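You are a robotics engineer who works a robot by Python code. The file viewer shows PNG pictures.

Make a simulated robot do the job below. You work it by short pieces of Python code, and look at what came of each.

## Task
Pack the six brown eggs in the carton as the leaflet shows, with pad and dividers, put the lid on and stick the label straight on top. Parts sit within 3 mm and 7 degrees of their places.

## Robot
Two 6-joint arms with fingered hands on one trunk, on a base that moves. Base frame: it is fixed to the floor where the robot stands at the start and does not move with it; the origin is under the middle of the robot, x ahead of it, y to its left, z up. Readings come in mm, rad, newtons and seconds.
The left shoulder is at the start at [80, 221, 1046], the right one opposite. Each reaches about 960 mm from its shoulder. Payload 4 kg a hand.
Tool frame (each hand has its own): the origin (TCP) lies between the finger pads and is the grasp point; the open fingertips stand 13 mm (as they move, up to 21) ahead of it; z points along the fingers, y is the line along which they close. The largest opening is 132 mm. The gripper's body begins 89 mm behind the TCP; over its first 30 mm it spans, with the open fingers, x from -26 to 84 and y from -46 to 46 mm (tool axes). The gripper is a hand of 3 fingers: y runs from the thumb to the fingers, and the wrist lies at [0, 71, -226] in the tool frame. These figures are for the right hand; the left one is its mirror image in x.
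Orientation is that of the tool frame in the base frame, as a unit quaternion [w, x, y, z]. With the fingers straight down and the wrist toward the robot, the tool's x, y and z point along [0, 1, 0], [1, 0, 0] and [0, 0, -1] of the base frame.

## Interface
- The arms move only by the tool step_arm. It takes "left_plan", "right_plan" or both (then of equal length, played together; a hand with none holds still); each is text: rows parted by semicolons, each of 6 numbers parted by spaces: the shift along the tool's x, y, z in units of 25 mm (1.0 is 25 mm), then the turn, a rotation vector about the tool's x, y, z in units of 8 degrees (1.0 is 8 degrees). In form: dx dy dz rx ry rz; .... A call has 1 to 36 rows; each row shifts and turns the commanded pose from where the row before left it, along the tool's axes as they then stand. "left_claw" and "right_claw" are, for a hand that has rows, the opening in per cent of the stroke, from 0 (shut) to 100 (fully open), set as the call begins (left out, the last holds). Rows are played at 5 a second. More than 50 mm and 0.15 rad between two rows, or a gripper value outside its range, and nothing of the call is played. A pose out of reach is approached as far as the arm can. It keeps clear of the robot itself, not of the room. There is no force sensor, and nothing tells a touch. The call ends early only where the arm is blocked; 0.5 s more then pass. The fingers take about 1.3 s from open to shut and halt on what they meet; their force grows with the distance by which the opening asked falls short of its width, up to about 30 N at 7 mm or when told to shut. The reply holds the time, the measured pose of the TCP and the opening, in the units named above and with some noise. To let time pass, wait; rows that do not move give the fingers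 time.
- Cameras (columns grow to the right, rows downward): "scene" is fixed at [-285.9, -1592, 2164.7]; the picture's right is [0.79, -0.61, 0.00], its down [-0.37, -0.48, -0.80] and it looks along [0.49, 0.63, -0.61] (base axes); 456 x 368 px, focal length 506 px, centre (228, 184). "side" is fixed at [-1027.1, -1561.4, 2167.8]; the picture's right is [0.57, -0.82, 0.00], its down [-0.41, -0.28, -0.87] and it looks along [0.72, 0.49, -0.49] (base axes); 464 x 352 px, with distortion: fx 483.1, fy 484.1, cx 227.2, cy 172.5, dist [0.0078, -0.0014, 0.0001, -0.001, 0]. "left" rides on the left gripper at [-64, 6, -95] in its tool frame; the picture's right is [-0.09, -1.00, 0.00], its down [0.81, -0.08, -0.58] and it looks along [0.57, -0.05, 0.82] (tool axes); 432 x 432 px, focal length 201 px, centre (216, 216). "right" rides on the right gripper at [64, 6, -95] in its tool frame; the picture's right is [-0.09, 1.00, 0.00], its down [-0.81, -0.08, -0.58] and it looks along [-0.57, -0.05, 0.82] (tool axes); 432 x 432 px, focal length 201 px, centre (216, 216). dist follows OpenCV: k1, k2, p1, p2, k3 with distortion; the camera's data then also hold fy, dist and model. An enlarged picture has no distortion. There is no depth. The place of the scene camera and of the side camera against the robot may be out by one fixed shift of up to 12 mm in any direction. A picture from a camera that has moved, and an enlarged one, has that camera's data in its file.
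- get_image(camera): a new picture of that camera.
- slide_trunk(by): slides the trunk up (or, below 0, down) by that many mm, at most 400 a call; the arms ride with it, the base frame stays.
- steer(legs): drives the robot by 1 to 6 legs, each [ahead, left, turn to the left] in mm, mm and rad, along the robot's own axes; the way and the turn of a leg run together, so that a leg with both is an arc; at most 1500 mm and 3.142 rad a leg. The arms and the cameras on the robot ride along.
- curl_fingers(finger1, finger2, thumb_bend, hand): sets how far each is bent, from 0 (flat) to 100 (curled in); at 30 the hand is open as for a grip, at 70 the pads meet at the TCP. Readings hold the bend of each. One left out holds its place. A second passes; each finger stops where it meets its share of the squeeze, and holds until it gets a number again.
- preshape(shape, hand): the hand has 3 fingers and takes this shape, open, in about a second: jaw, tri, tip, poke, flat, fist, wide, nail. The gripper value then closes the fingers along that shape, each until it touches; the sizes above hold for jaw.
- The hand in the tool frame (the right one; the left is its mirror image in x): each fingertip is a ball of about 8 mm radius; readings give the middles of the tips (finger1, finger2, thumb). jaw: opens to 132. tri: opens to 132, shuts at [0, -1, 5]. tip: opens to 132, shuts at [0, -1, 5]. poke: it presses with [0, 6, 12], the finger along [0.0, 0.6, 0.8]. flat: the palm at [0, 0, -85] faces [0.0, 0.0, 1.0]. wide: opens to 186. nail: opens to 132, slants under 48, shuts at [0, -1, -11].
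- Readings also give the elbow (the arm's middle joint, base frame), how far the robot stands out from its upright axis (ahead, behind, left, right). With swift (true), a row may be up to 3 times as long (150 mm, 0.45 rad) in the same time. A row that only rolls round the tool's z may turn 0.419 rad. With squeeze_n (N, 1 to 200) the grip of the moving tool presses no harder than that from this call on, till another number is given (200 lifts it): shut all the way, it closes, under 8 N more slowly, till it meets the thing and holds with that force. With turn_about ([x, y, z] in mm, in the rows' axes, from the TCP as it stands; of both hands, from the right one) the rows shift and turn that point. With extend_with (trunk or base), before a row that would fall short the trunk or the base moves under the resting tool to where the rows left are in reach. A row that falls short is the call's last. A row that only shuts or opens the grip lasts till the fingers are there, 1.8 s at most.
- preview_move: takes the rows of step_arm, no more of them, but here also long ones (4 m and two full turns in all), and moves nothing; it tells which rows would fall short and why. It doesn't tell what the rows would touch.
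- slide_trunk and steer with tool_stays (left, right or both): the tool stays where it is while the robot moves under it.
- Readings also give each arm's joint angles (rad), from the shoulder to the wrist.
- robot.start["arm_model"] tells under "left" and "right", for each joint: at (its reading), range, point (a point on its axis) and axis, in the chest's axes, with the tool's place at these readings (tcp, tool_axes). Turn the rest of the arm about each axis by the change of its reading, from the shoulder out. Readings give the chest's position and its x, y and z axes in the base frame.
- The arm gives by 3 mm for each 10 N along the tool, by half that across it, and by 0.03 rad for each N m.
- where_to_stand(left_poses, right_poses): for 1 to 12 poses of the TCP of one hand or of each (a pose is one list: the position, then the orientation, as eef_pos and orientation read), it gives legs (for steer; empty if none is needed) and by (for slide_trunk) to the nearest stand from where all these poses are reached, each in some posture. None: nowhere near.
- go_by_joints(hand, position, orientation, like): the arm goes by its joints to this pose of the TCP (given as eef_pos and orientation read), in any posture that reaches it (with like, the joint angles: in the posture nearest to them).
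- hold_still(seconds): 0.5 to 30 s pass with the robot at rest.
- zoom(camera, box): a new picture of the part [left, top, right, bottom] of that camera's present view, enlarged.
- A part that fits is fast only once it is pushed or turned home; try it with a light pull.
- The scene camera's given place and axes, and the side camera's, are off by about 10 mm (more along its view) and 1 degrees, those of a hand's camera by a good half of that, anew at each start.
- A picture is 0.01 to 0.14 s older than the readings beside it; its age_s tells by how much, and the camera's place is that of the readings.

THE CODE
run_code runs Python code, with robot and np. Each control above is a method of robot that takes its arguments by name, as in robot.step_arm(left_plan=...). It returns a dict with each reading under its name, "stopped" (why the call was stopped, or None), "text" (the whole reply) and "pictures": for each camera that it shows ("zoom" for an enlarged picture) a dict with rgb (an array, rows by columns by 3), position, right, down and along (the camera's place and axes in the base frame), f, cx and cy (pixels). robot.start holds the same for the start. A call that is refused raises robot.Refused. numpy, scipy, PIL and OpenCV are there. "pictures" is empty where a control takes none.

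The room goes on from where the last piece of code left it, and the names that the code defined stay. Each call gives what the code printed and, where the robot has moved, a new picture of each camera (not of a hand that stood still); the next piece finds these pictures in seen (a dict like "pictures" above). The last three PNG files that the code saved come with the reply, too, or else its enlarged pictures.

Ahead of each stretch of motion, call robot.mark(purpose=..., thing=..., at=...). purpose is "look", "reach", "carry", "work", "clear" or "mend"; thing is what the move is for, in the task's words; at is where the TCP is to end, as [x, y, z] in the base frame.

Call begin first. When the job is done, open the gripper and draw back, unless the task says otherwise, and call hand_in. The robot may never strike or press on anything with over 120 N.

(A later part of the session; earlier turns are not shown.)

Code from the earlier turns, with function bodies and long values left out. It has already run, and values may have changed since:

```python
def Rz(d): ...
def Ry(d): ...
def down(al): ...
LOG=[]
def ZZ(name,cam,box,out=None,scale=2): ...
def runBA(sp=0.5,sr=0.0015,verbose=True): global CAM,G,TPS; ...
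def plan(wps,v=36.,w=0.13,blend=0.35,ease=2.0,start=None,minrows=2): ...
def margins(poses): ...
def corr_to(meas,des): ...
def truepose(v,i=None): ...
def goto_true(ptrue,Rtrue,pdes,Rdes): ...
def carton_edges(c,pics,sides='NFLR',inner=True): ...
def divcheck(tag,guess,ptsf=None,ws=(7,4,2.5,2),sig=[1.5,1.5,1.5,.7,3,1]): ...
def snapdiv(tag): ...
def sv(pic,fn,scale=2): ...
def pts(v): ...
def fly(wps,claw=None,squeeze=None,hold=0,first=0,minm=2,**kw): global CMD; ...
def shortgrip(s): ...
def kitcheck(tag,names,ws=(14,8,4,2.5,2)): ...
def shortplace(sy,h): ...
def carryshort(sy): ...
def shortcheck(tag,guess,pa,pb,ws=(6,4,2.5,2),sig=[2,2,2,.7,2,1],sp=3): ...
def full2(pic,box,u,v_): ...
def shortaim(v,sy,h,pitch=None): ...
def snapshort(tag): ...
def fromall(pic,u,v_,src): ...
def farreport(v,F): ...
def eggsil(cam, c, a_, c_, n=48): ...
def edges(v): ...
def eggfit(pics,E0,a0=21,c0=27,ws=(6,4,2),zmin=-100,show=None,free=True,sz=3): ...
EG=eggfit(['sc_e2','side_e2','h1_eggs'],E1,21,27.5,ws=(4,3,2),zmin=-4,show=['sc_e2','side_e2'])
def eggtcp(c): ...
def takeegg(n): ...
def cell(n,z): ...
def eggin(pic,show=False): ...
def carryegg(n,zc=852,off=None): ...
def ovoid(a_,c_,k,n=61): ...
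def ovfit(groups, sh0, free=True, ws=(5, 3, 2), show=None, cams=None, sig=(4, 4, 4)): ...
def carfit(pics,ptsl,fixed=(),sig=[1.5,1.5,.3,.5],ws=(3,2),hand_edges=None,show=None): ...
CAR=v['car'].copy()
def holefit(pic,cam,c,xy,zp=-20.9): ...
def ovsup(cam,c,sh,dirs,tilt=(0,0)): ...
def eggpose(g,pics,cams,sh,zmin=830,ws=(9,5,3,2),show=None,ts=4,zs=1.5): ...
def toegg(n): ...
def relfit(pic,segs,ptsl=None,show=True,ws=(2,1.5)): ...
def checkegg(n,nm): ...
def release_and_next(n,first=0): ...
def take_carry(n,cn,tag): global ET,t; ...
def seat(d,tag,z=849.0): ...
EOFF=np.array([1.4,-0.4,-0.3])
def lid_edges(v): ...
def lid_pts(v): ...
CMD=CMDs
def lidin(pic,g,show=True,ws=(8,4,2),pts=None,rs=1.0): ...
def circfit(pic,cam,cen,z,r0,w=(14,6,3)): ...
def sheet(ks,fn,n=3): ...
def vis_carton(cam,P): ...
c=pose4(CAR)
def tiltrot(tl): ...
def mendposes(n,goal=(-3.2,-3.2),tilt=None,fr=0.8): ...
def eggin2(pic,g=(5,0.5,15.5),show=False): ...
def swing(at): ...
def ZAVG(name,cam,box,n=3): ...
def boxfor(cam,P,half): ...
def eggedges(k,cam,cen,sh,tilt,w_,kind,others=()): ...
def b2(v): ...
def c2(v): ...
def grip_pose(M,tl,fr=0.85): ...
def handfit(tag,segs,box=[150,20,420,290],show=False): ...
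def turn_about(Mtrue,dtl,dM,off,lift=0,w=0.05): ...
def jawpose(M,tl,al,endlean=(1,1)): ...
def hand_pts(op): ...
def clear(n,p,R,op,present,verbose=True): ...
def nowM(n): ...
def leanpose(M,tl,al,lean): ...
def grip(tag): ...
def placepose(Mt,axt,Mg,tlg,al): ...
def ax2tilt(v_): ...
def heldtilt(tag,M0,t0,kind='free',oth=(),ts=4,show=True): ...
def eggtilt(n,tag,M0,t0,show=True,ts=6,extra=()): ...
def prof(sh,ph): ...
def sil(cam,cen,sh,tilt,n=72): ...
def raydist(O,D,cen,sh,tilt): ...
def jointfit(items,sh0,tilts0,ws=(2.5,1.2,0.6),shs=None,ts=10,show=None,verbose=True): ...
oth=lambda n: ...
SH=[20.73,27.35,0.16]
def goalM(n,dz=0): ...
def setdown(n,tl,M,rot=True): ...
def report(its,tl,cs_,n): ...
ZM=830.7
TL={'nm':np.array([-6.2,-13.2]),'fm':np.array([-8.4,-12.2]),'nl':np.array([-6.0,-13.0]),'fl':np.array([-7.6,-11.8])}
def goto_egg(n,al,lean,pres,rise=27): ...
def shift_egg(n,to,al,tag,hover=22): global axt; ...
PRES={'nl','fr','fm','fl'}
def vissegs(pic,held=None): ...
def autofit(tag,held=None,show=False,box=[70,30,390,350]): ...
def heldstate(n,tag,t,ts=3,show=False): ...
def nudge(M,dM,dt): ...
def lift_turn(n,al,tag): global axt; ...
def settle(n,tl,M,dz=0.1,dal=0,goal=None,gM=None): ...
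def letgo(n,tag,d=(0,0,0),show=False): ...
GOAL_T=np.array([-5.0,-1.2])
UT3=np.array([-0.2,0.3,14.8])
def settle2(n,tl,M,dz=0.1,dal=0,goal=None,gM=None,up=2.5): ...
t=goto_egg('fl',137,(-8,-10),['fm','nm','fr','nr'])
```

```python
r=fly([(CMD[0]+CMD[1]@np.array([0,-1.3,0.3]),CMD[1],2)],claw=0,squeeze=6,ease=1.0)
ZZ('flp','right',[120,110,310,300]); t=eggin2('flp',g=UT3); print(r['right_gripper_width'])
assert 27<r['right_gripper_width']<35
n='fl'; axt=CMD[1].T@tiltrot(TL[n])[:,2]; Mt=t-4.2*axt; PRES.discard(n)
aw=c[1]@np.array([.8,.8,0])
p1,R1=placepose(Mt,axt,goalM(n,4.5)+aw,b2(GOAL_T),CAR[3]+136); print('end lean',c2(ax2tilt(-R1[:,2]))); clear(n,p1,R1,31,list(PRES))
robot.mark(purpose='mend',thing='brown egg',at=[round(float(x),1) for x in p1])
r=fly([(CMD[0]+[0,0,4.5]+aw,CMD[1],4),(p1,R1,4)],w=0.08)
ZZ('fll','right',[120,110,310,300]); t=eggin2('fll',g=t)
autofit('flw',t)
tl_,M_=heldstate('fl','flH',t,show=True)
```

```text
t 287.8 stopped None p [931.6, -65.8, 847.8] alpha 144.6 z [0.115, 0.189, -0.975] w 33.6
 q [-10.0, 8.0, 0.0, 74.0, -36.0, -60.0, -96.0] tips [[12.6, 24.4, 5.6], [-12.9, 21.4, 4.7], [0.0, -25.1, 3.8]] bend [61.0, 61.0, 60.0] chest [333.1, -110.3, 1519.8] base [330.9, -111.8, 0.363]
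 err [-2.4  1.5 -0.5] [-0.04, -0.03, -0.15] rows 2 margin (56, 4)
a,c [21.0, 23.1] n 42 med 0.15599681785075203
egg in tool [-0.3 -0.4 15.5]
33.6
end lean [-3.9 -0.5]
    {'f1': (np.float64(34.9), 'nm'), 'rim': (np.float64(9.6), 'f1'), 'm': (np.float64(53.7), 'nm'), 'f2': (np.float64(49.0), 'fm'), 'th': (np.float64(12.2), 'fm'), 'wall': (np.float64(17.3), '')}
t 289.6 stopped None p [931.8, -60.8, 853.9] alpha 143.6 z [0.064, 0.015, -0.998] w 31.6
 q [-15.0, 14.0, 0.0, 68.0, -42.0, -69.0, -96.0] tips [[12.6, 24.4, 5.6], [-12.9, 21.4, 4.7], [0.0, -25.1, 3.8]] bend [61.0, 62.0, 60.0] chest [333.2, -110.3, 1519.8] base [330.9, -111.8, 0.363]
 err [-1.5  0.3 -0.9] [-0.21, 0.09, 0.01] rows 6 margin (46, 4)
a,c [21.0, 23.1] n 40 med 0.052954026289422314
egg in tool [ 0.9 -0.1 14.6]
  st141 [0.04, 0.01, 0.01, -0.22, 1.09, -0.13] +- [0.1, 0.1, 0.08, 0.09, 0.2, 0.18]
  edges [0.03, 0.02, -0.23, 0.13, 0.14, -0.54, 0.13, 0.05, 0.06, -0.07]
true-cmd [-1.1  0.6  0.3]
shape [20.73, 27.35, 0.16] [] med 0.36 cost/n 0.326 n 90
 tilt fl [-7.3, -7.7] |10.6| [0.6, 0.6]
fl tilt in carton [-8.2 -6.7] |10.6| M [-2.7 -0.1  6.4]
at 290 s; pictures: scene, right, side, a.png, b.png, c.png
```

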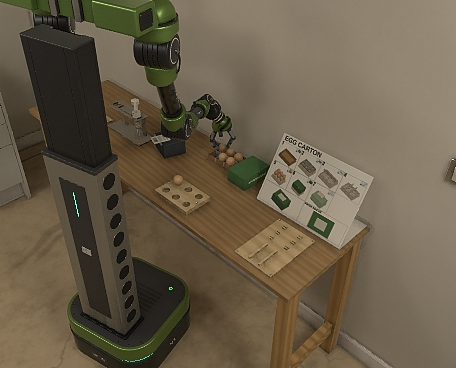

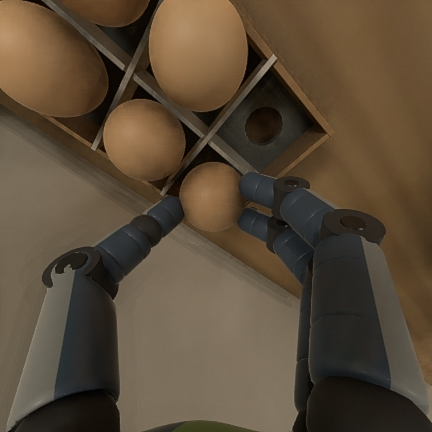

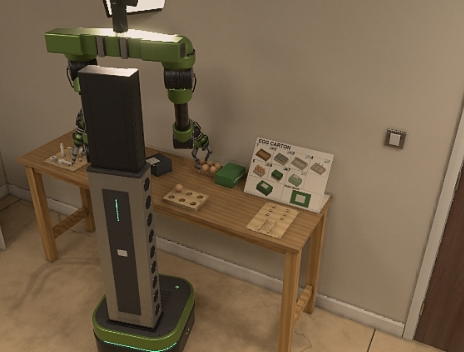

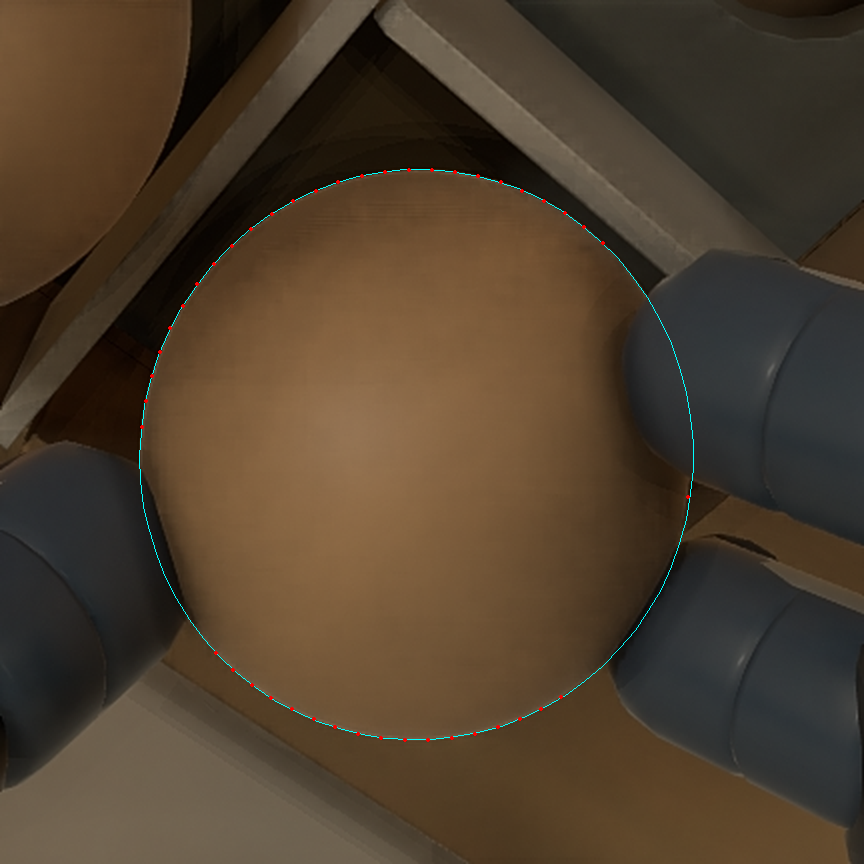

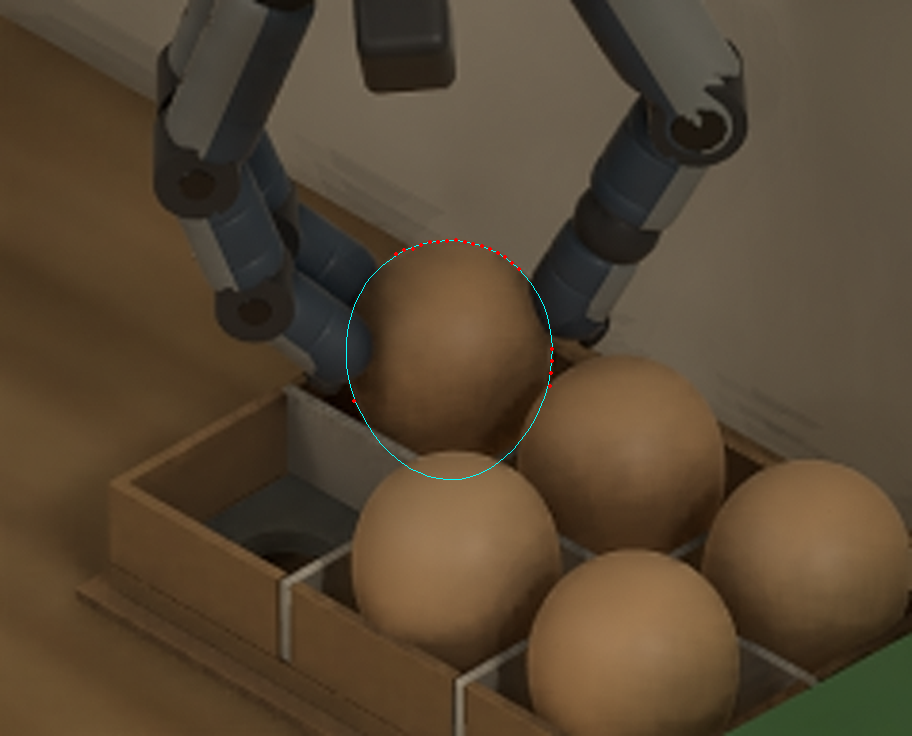

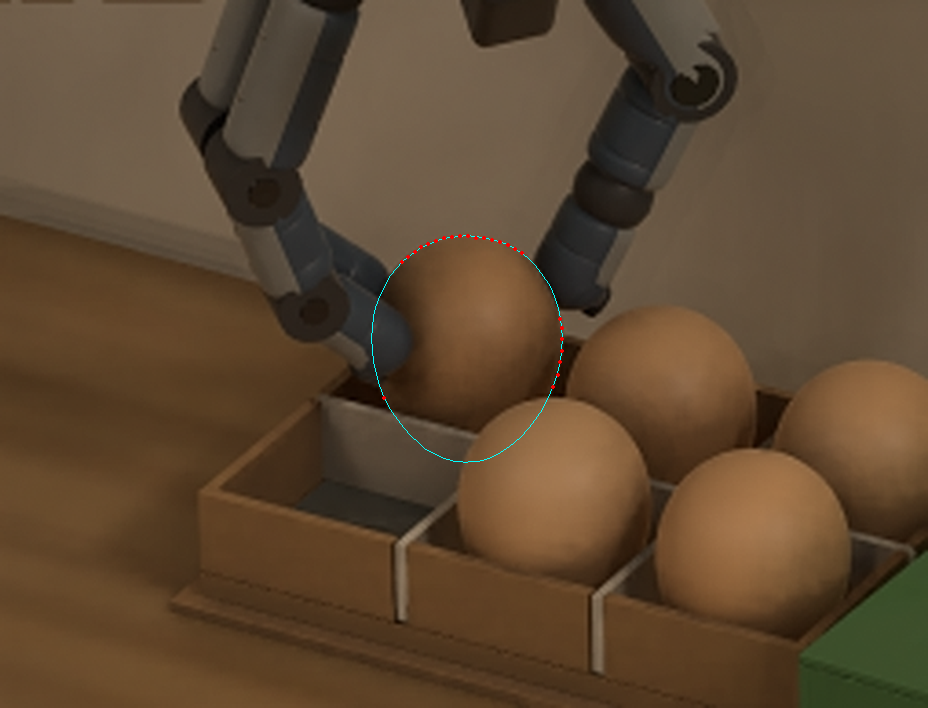

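```python
def target(n,tl,M,dz,dal=0,goal=None,gM=None):
    Mg=goalM(n,dz) if gM is None else cell(n,ZM+dz)+c[1]@np.r_[gM,0]
    dM=Mg-M; Qz=Rz(dal); dt=b2(GOAL_T if goal is None else np.array(goal))-Qz[:2,:2]@tl
    off=TPS[len(LOG)-1][0]-CMD[0]; Mc=M-off; c0,R0=CMD[0].copy(),CMD[1].copy(); Q=tiltrot(dt)@Qz
    pe=Mc+Q@(c0-Mc)+dM; print('end lean',c2(ax2tilt(-(Q@R0)[:,2])),'dM',dM); cl=clear(n,pe,Q@R0,39,list(PRES)); return pe,Q@R0,cl
pe,Re,cl=target('fl',tl_,M_,0.3,dal=-1)
pe,Re,cl=target('fl',tl_,M_,2.8,dal=-1,gM=(-2.5,-1.2))
assert cl['wall'][0]>9 and cl['rim'][0]>2
r=fly([(pe+[0,0,1.5],Re,4),(pe,Re,3)],w=0.07,ease=1.0)
autofit('flw2'); tl_,M_=eggtilt('fl','flI',goalM('fl',2.8),b2(GOAL_T),ts=4,show=True)
```

```text
end lean [-0.5  4.8] dM [ 0.1 -1.2 -5.4]
    {'f1': (np.float64(36.4), 'nm'), 'rim': (np.float64(3.0), 'f2'), 'm': (np.float64(56.7), 'nm'), 'f2': (np.float64(51.1), 'fm'), 'th': (np.float64(9.9), 'fm'), 'wall': (np.float64(11.3), '')}
end lean [-0.5  4.8] dM [ 0.4 -1.1 -2.9]
    {'f1': (np.float64(36.9), 'nm'), 'rim': (np.float64(5.5), 'f2'), 'm': (np.float64(57.9), 'nm'), 'f2': (np.float64(51.4), 'fm'), 'th': (np.float64(10.9), 'fm'), 'wall': (np.float64(11.1), '')}
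t 290.9 stopped None p [934.5, -58.9, 852.4] alpha 142.9 z [0.021, -0.083, -0.996] w 31.3
 q [-16.0, 19.0, 0.0, 60.0, -45.0, -73.0, -95.0] tips [[12.6, 24.4, 5.6], [-12.9, 21.4, 4.7], [0.0, -25.1, 3.8]] bend [61.0, 62.0, 60.0] chest [333.4, -110.2, 1519.8] base [330.9, -111.8, 0.363]
 err [0.  1.4 0.6] [-0.05, -0.04, -0.02] rows 4 margin (42, 4)
  st142 [0.07, 0.0, 0.03, -0.66, 1.11, -0.31] +- [0.11, 0.1, 0.07, 0.08, 0.14, 0.13]
  edges [-0.05, 0.03, -0.25, 0.13, 0.12, -0.21, 0.33, 0.11, 0.22, -0.34, 0.04, 0.15, -0.07, -0.22]
true-cmd [-1.2  1.  -0.2]
shape [20.73, 27.35, 0.16] [] med 0.27 cost/n 0.316 n 78
 tilt fl [-5.4, -2.6] |6.0| [0.6, 0.7]
fl tilt in carton [-5.7 -1.8] |6.0| M [-2.4 -0.9  3.1]
at 291 s; pictures: scene, right, side, a.png, b.png, c.png
```

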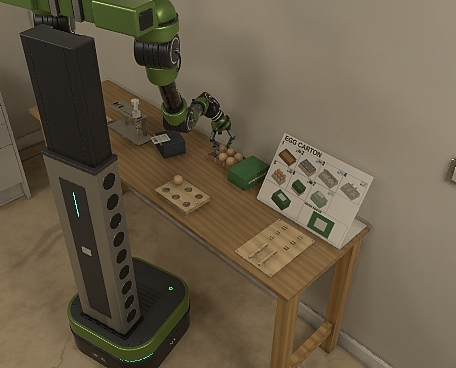

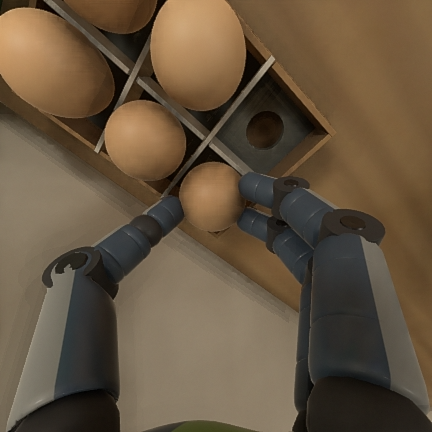

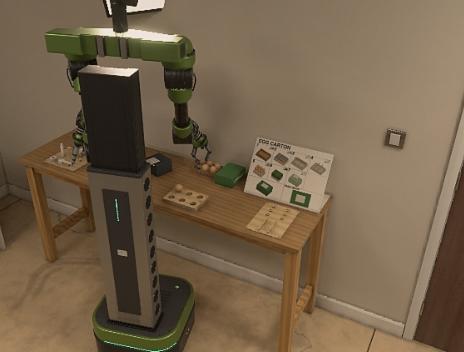

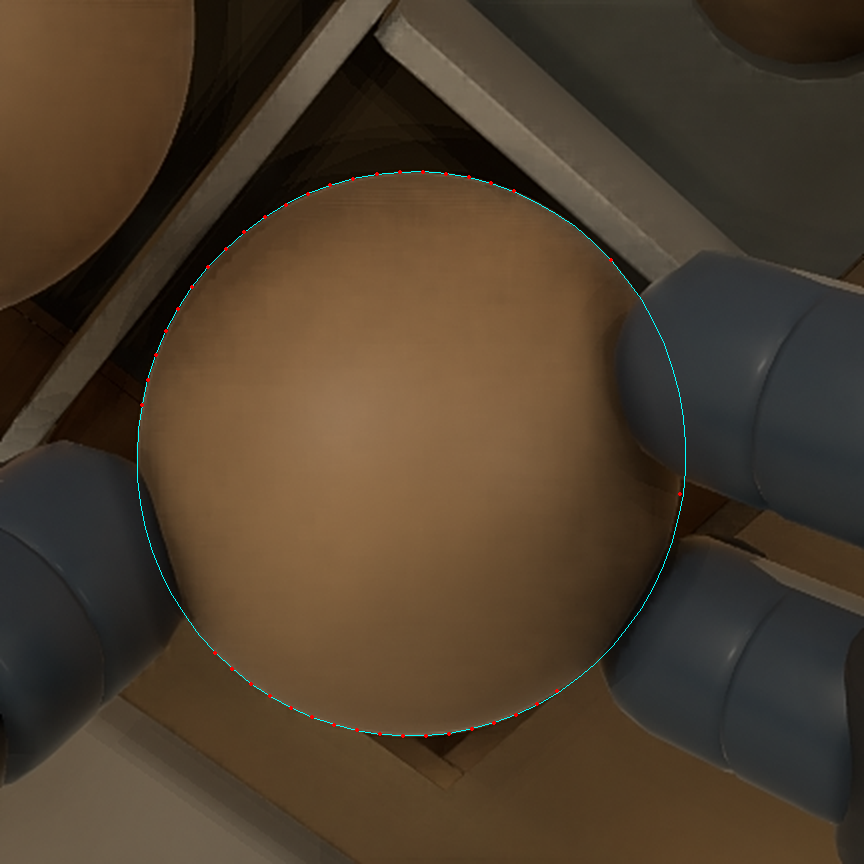

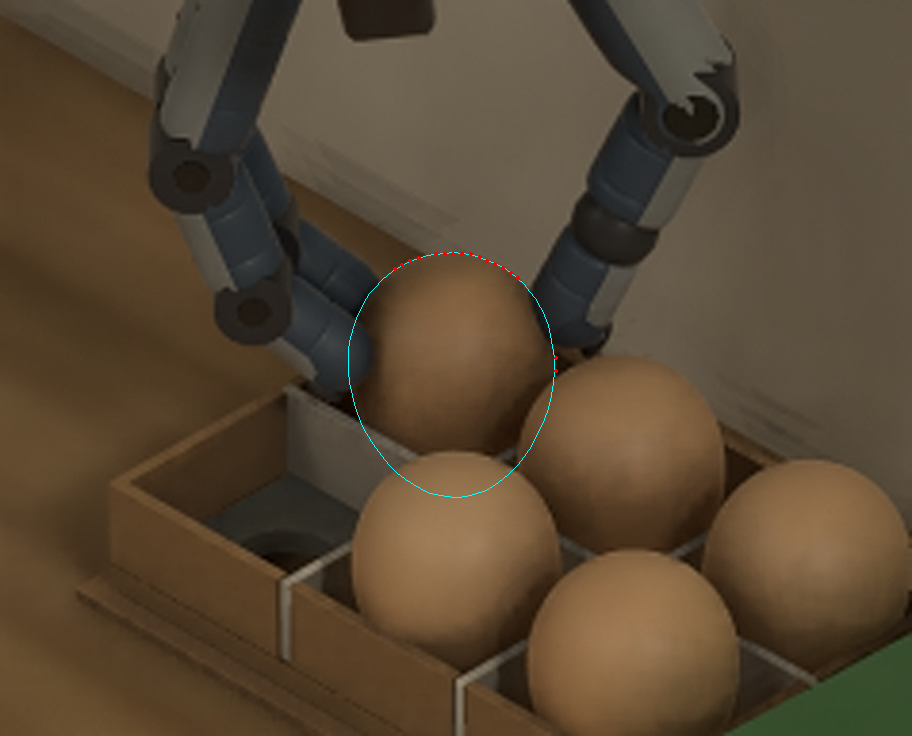

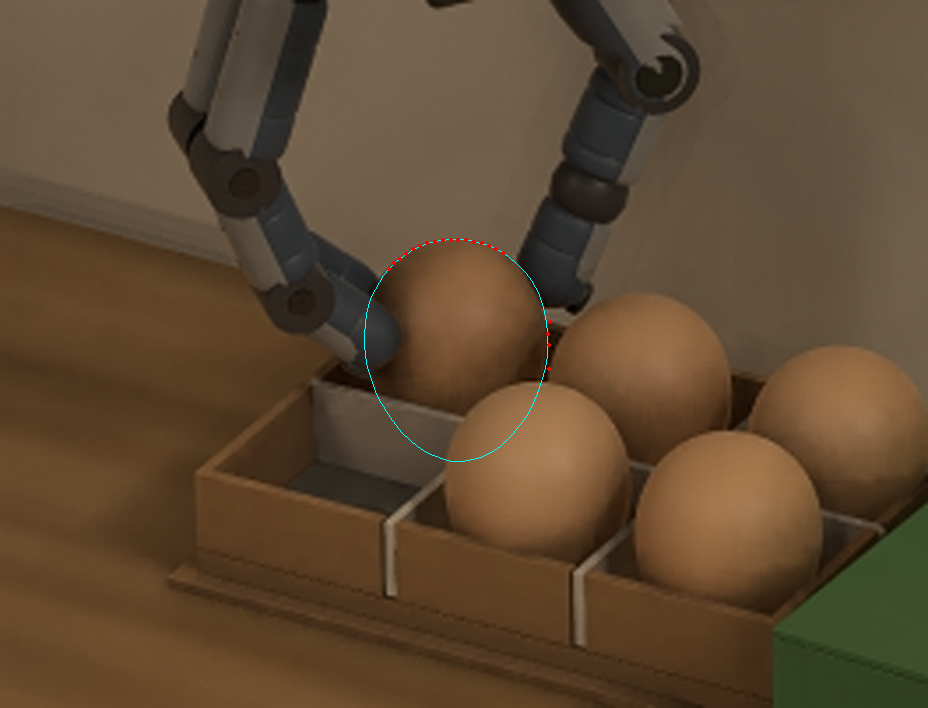

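```python
pe,Re,cl=target('fl',tl_,M_,0.3,goal=(-4.8,-1.1),gM=(-2.9,-1.4))
robot.mark(purpose='mend',thing='brown egg',at=[round(float(x),1) for x in pe])
r=fly([(pe+[0,0,1.6],Re,2),(pe,Re,2)],w=0.07,ease=1.0)
autofit('flw3'); tl_,M_=eggtilt('fl','flJ',goalM('fl',0.3),b2(GOAL_T),ts=4,show=False)
Mc=c[1].T@(M_-cell('fl',830))
if np.linalg.norm(c2(tl_))<7 and Mc[0]<-2.1 and Mc[2]<1.8:
    robot.mark(purpose='clear',thing='brown egg',at=[round(float(x),1) for x in pe])
    TL['fl'],Mn=letgo('fl','flF',show=True)
```

```text
end lean [0.4 5.6] dM [-0.4 -0.6 -2.1]
    {'f1': (np.float64(36.2), 'nm'), 'rim': (np.float64(3.2), 'f2'), 'm': (np.float64(57.1), 'nm'), 'f2': (np.float64(50.8), 'fm'), 'th': (np.float64(9.8), 'fm'), 'wall': (np.float64(10.4), '')}
t 291.8 stopped None p [934.7, -57.4, 850.0] alpha 143.0 z [0.011, -0.099, -0.995] w 31.3
 q [-16.0, 19.0, 0.0, 58.0, -45.0, -73.0, -96.0] tips [[12.6, 24.4, 5.6], [-12.9, 21.4, 4.7], [0.0, -25.1, 3.8]] bend [61.0, 62.0, 60.0] chest [334.3, -110.5, 1520.6] base [330.9, -111.8, 0.363]
 err [0.3 3.2 0.3] [-0.14, -0.31, -0.0] rows 3 margin (42, 4)
  st143 [0.07, -0.0, 0.07, -1.22, 0.01, -0.21] +- [0.11, 0.1, 0.07, 0.08, 0.28, 0.12]
  edges [-0.27, -0.1, -0.05, 0.29, 0.15, -0.17, -0.26, 0.04, 0.08, 0.07, None, 0.33, None, -1.93]
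true-cmd [-0.7  1.1  0.4]
shape [20.73, 27.35, 0.16] [] med 0.28 cost/n 0.230 n 75
 tilt fl [-4.9, -2.3] |5.4| [0.6, 1.0]
fl tilt in carton [-5.2 -1.6] |5.4| M [-2.3 -1.2  1.7]
t 292.7 stopped None p [934.7, -57.6, 850.0] alpha 143.0 z [0.011, -0.099, -0.995] w 31.3
 q [-16.0, 19.0, 0.0, 58.0, -45.0, -73.0, -96.0] tips [[12.6, 24.4, 5.6], [-12.9, 21.4, 4.7], [0.1, -25.9, 4.2]] bend [61.0, 62.0, 60.0] chest [334.1, -110.5, 1520.6] base [330.9, -111.8, 0.363]
 err [0.3 3.  0.3] [-0.14, -0.31, -0.0] rows 2 margin (42, 4)
t 293.9 stopped None p [934.7, -57.8, 849.5] alpha 143.0 z [0.011, -0.099, -0.995] w 39.5
 q [-16.0, 19.0, 0.0, 58.0, -45.0, -73.0, -95.0] tips [[12.6, 28.2, 5.7], [-12.1, 28.0, 6.6], [-0.6, -28.9, 3.7]] bend [58.0, 58.0, 58.0] chest [334.2, -110.6, 1520.6] base [330.9, -111.8, 0.363]
 err [ 0.3  2.8 -0.2] [-0.14, -0.31, -0.0] rows 2 margin (42, 4)
  st145 [0.02, 0.01, 0.09, -1.24, 0.44, -0.34] +- [0.09, 0.1, 0.06, 0.07, 0.12, 0.13]
  edges [-0.29, -0.09, -0.09, 0.25, 0.11, -0.28, 0.06, 0.05, 0.07, 0.17, 0.07, -0.12, -0.06, 0.42]
true-cmd [-0.8  1.2 -0.2]
shape [20.73, 27.35, 0.16] [] med 0.35 cost/n 0.396 n 106
 tilt fl [-7.0, -0.1] |7.0| [0.6, 0.7]
fl tilt in carton [-6.9  0.8] |7.0| M [-3.  -1.5  0.7]
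at 294 s; pictures: scene, right, side, a.png, b.png, c.png
```

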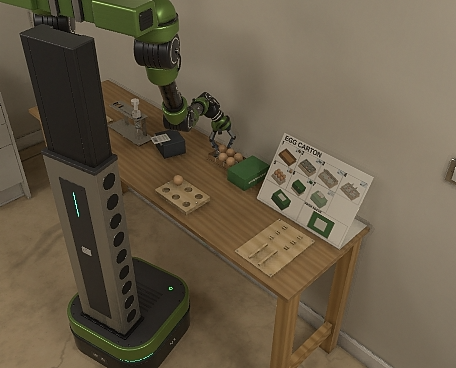

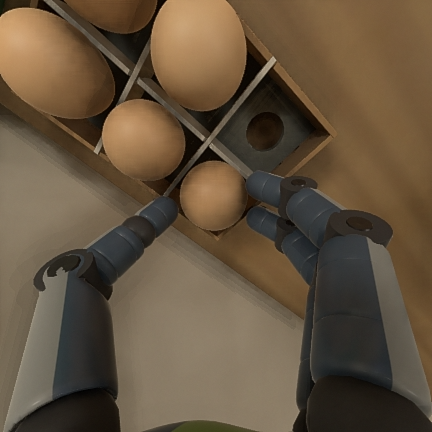

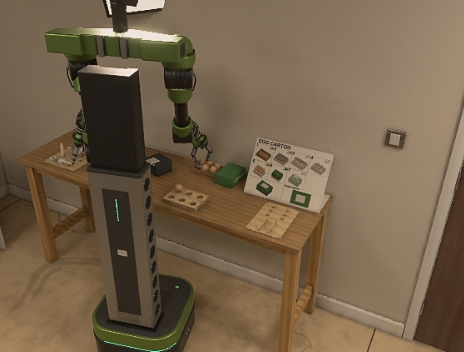

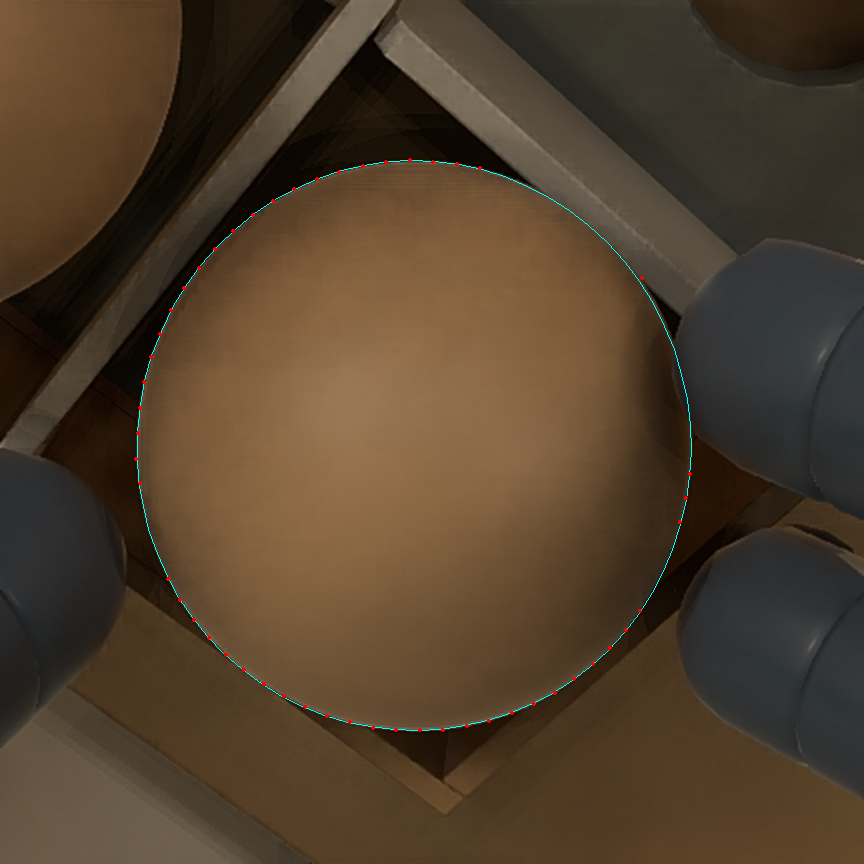

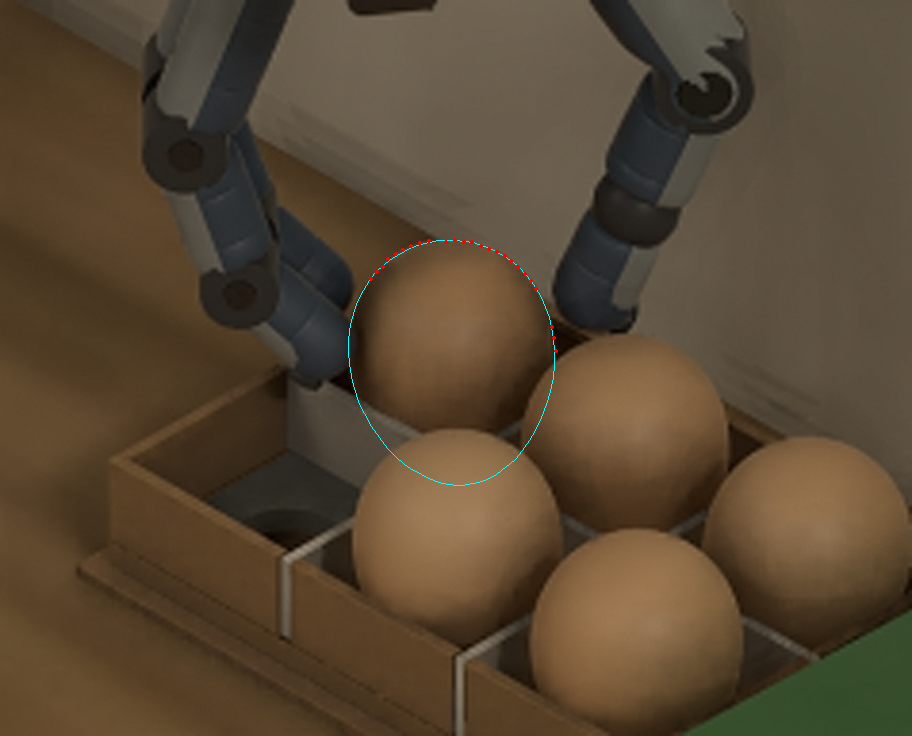

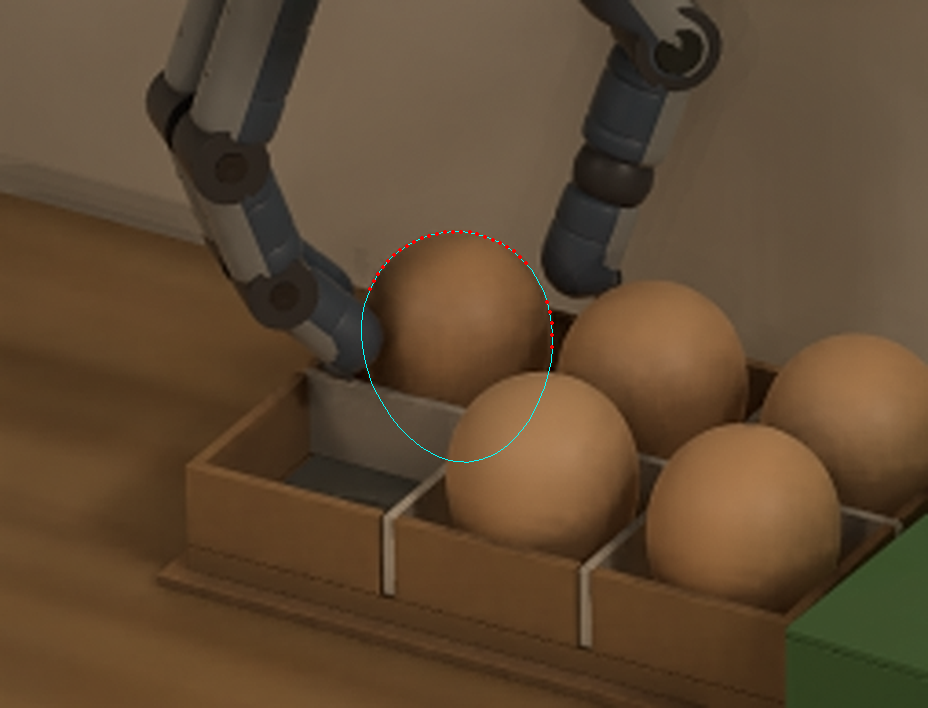

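```python
print(EG['fl'],EOFF)
M0=np.array(EG['fl'])-[0,0,4]
ZAVG('pkS','scene',boxfor('scene',M0,75),4); ZAVG('pkD','side',boxfor('side',M0,80),4)
its=[('pk'+k,M0,'free','e',[]) for k in 'SD']
sh2,tl,cs=jointfit(its,SH,{'e':np.array([-5.5,-5])},shs=(.01,.01,.001),ts=6,show=[i[0] for i in its]); print(tl,cs)
```

```text
[ 631.2 -135.6  838.2] [ 1.4 -0.4 -0.3]
shape [20.73, 27.35, 0.16] [] med 0.4 cost/n 0.688 n 123
 tilt e [-11.1, -12.8] |17.0| [0.5, 0.5]
{'e': array([-11.1, -12.8])} [[ 631.8 -133.6  834.4]
 [ 630.2 -135.2  835.4]]
at 294 s; pictures: a.png, b.png
```

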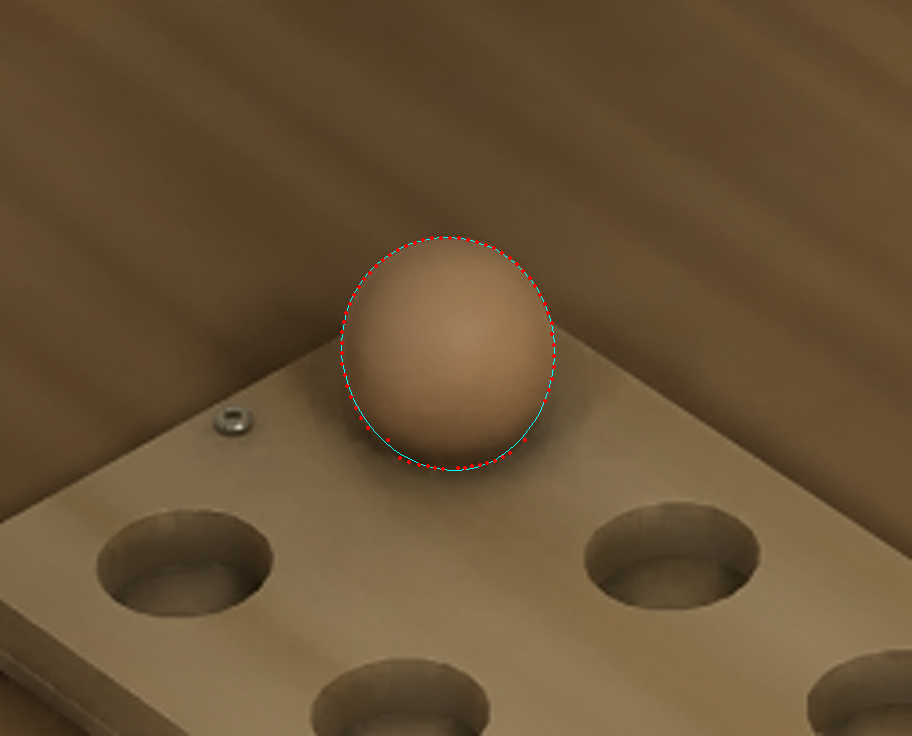

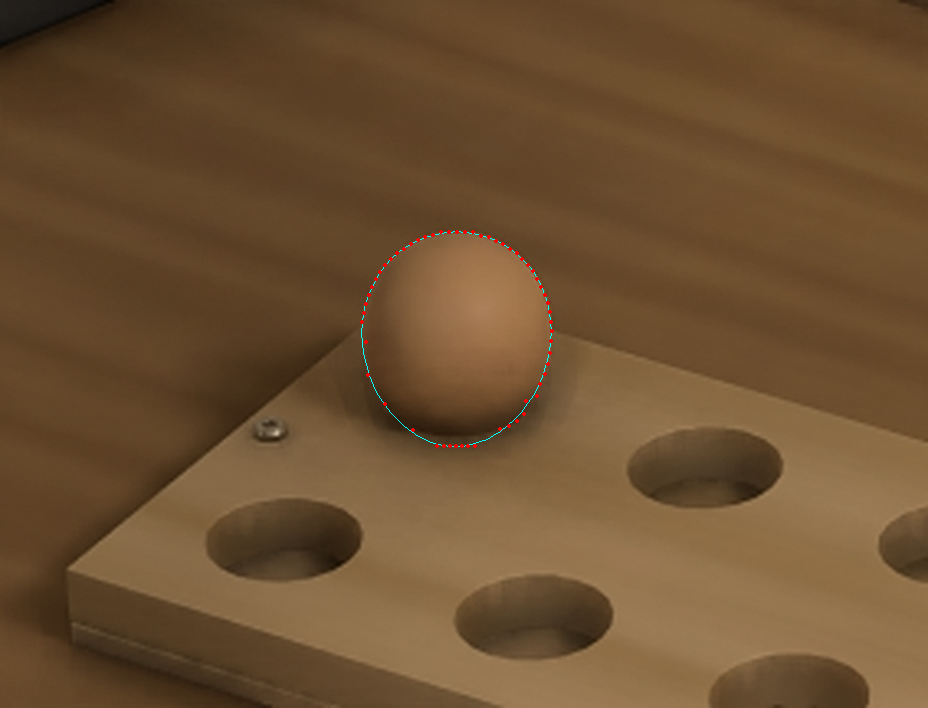

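```python
for al in (128,135,140):
    p1,R1=placepose(UT3+[0,0,4.2],np.array([0,0,-1.]),goalM('nl'),b2(GOAL_T),CAR[3]+al); print(al,p1); clear('nl',p1,R1,39,list(PRES))
TL['pk']=np.array([-5.5,-5.])
Upk=np.array(EG['fl'])+[0,1,0]
Rk=tiltrot(TL['pk'])@down(142); pk=Upk-Rk@UT3+np.array([1.4,-.4,-.3]); print(pk, eggtcp(EG['fl'])+EOFF)
c0,Rc=CMD[0].copy(),CMD[1].copy()
wps=[(c0+[0,0,8],Rc,8),(c0+[-3,0,34],Rc,18),(np.array([800,-95,895.]),Rk),(pk-Rk[:,2]*42,Rk),(pk-Rk[:,2]*22,Rk,14)]
print(margins(plan(wps))[0])
robot.mark(purpose='reach',thing='brown egg',at=[round(float(x),1) for x in pk])
r=fly(wps[:2],ease=1.2) if False else None
r=fly(wps)
ZZ('pkh','right',[120,60,310,250]); t=eggin2('pkh',g=UT3+[0,0,22],show=True)
```

```text
128 [885.  -69.  849.6]
    {'f1': (np.float64(40.9), 'nm'), 'rim': (np.float64(4.5), 'f1'), 'm': (np.float64(62.6), 'fl'), 'f2': (np.float64(36.0), 'fl'), 'th': (np.float64(4.5), 'nm'), 'wall': (np.float64(69.7), '')}
135 [885.  -69.  849.6]
    {'f1': (np.float64(38.5), 'nm'), 'rim': (np.float64(4.8), 'f1'), 'm': (np.float64(63.4), 'nm'), 'f2': (np.float64(38.6), 'fl'), 'th': (np.float64(7.6), 'fl'), 'wall': (np.float64(64.8), '')}
140 [885.1 -69.  849.6]
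    {'f1': (np.float64(36.6), 'nm'), 'rim': (np.float64(5.1), 'f1'), 'm': (np.float64(61.5), 'nm'), 'f2': (np.float64(40.2), 'fl'), 'th': (np.float64(5.4), 'fl'), 'wall': (np.float64(61.6), '')}
[ 631.3 -136.6  852.6] [ 633.3 -136.5  852.6]
(23, 4)
t 297.5 stopped None p [628.3, -137.2, 874.8] alpha 142.1 z [0.094, 0.089, -0.992] w 39.6
 q [-48.0, -29.0, 0.0, 112.0, -41.0, -91.0, -68.0] tips [[12.6, 28.2, 5.7], [-12.1, 28.0, 6.6], [-0.6, -28.9, 3.7]] bend [58.0, 58.0, 58.0] chest [332.5, -111.3, 1520.2] base [330.9, -111.8, 0.363]
 err [-0.9  1.3  0.4] [0.07, 0.06, 0.21] rows 15 margin (23, 4)
a,c [21.0, 23.1] n 46 med 0.061793557081181755
egg in tool [ 0.4  0.4 36.1]
at 298 s; pictures: scene, right, side, a.png
```

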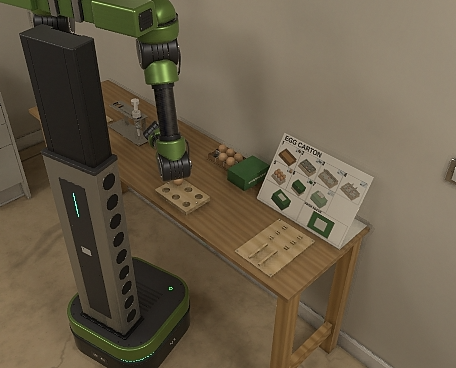

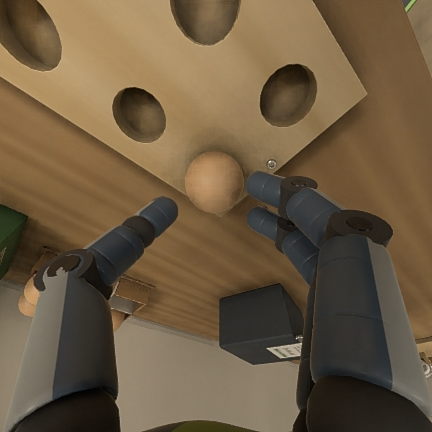

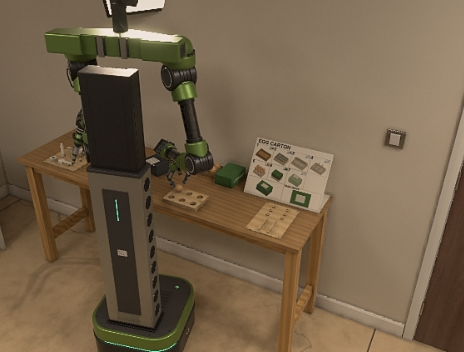

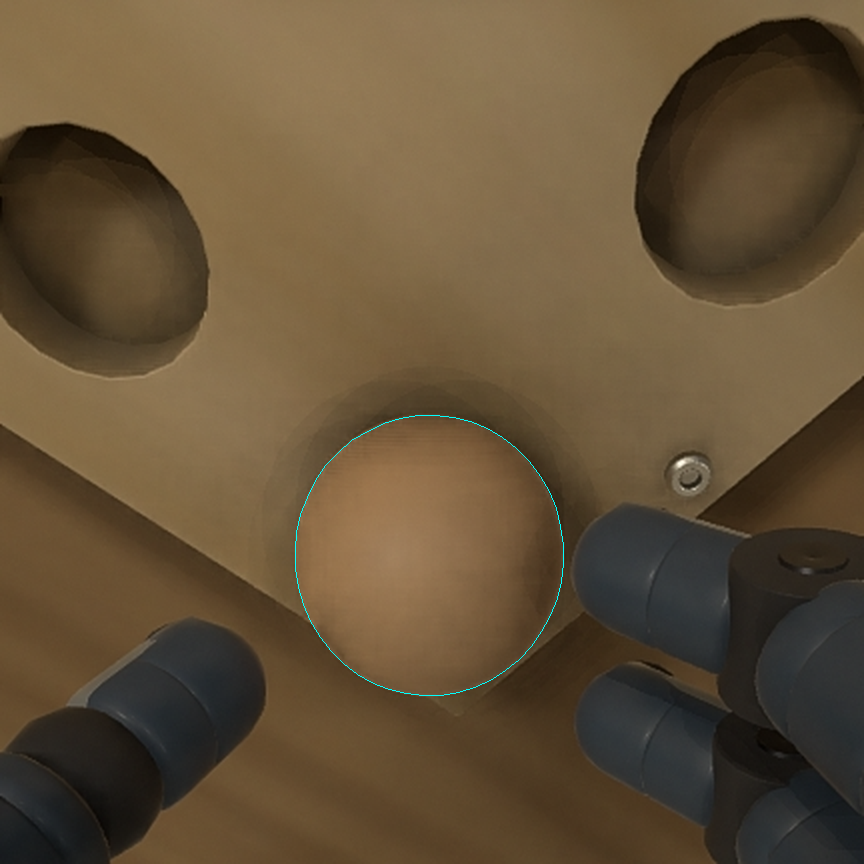

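```python
pk2=CMD[0]+CMD[1]@(t-UT3)
r=fly([(pk2,Rk,9)],ease=1.5)
t=grip('pkp')
axt=CMD[1].T@tiltrot(TL['pk'])[:,2]; Mt=t-4.2*axt
p1,R1=placepose(Mt,axt,goalM('nl'),b2(GOAL_T),CAR[3]+135); print('end lean',c2(ax2tilt(-R1[:,2]))); clear('nl',p1,R1,39,list(PRES))
robot.mark(purpose='carry',thing='brown egg',at=[round(float(x),1) for x in p1])
c0=CMD[0].copy(); aw=c[1]@np.array([1.5,1.0,0]); up=-Rk[:,2]
wps=[(c0+up*10,Rk,6),(c0+up*30,Rk,16),(np.array([690,-120,892.]),Rk),(np.array([820,-78,894.]),R1),(p1+aw+[0,0,42],R1,26),(p1+aw+[0,0,22],R1,12)]
r=fly(wps)
ZZ('nlc','right',[120,110,310,300]); t=eggin2('nlc',g=t)
autofit('nlw',t)
tl_,M_=heldstate('nl','nlH',t,show=True)
```

```text
t 299.4 stopped None p [630.5, -136.1, 851.7] alpha 142.1 z [0.094, 0.089, -0.992] w 39.6
 q [-48.0, -28.0, 0.0, 108.0, -41.0, -88.0, -66.0] tips [[12.6, 28.2, 5.7], [-12.1, 28.0, 6.6], [-0.6, -28.9, 3.7]] bend [58.0, 58.0, 58.0] chest [332.5, -111.2, 1520.2] base [330.9, -111.8, 0.363]
 err [-0.3  1.  -1.5] [0.07, 0.06, 0.21] rows 4 margin (25, 4)
t 300.4 stopped None p [630.6, -136.2, 851.3] alpha 142.1 z [0.094, 0.089, -0.992] w 32.3
 q [-48.0, -28.0, 0.0, 108.0, -41.0, -88.0, -66.0] tips [[11.4, 23.2, 4.8], [-11.8, 23.4, 4.4], [0.5, -25.0, 3.7]] bend [61.0, 61.0, 60.0] chest [332.7, -111.2, 1520.2] base [330.9, -111.8, 0.363]
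 err [-0.2  0.9 -1.9] [0.07, 0.06, 0.21] rows 1 margin (27, 4)
a,c [21.0, 23.1] n 44 med 0.08158667681450678
egg in tool [ 0.2 -0.1 13.3]
end lean [-5.  -1.2]
    {'f1': (np.float64(38.8), 'nm'), 'rim': (np.float64(3.4), 'f1'), 'm': (np.float64(63.2), 'nm'), 'f2': (np.float64(38.5), 'fl'), 'th': (np.float64(6.8), 'fl'), 'wall': (np.float64(64.6), '')}
t 304.6 stopped None p [887.6, -65.2, 869.5] alpha 142.2 z [0.082, 0.032, -0.996] w 31.9
 q [-18.0, 6.0, 0.0, 80.0, -42.0, -75.0, -95.0] tips [[11.4, 23.2, 4.8], [-11.8, 23.4, 4.4], [0.5, -25.0, 3.7]] bend [61.0, 61.0, 60.0] chest [333.4, -110.5, 1520.7] base [330.9, -111.8, 0.363]
 err [ 1.2  2.  -0.6] [-0.01, 0.08, -0.41] rows 15 margin (25, 4)
a,c [21.0, 23.1] n 42 med 0.12964920360904728
egg in tool [ 0.9  0.3 12.9]
  st149 [-0.0, -0.0, 0.02, -0.67, 0.59, 0.6] +- [0.1, 0.1, 0.08, 0.17, 0.49, 0.62]
  edges [-0.1, -0.06, 0.76, -0.6, -0.25, 0.05, 0.08, 0.06]
true-cmd [-0.5  1.4  0.2]
shape [20.73, 27.35, 0.16] [] med 0.44 cost/n 0.468 n 147
 tilt nl [-4.4, -0.5] |4.5| [0.3, 0.3]
nl tilt in carton [-4.5  0.1] |4.5| M [-0.3  1.3 21.9]
at 305 s; pictures: scene, right, side, a.png, b.png, c.png
```

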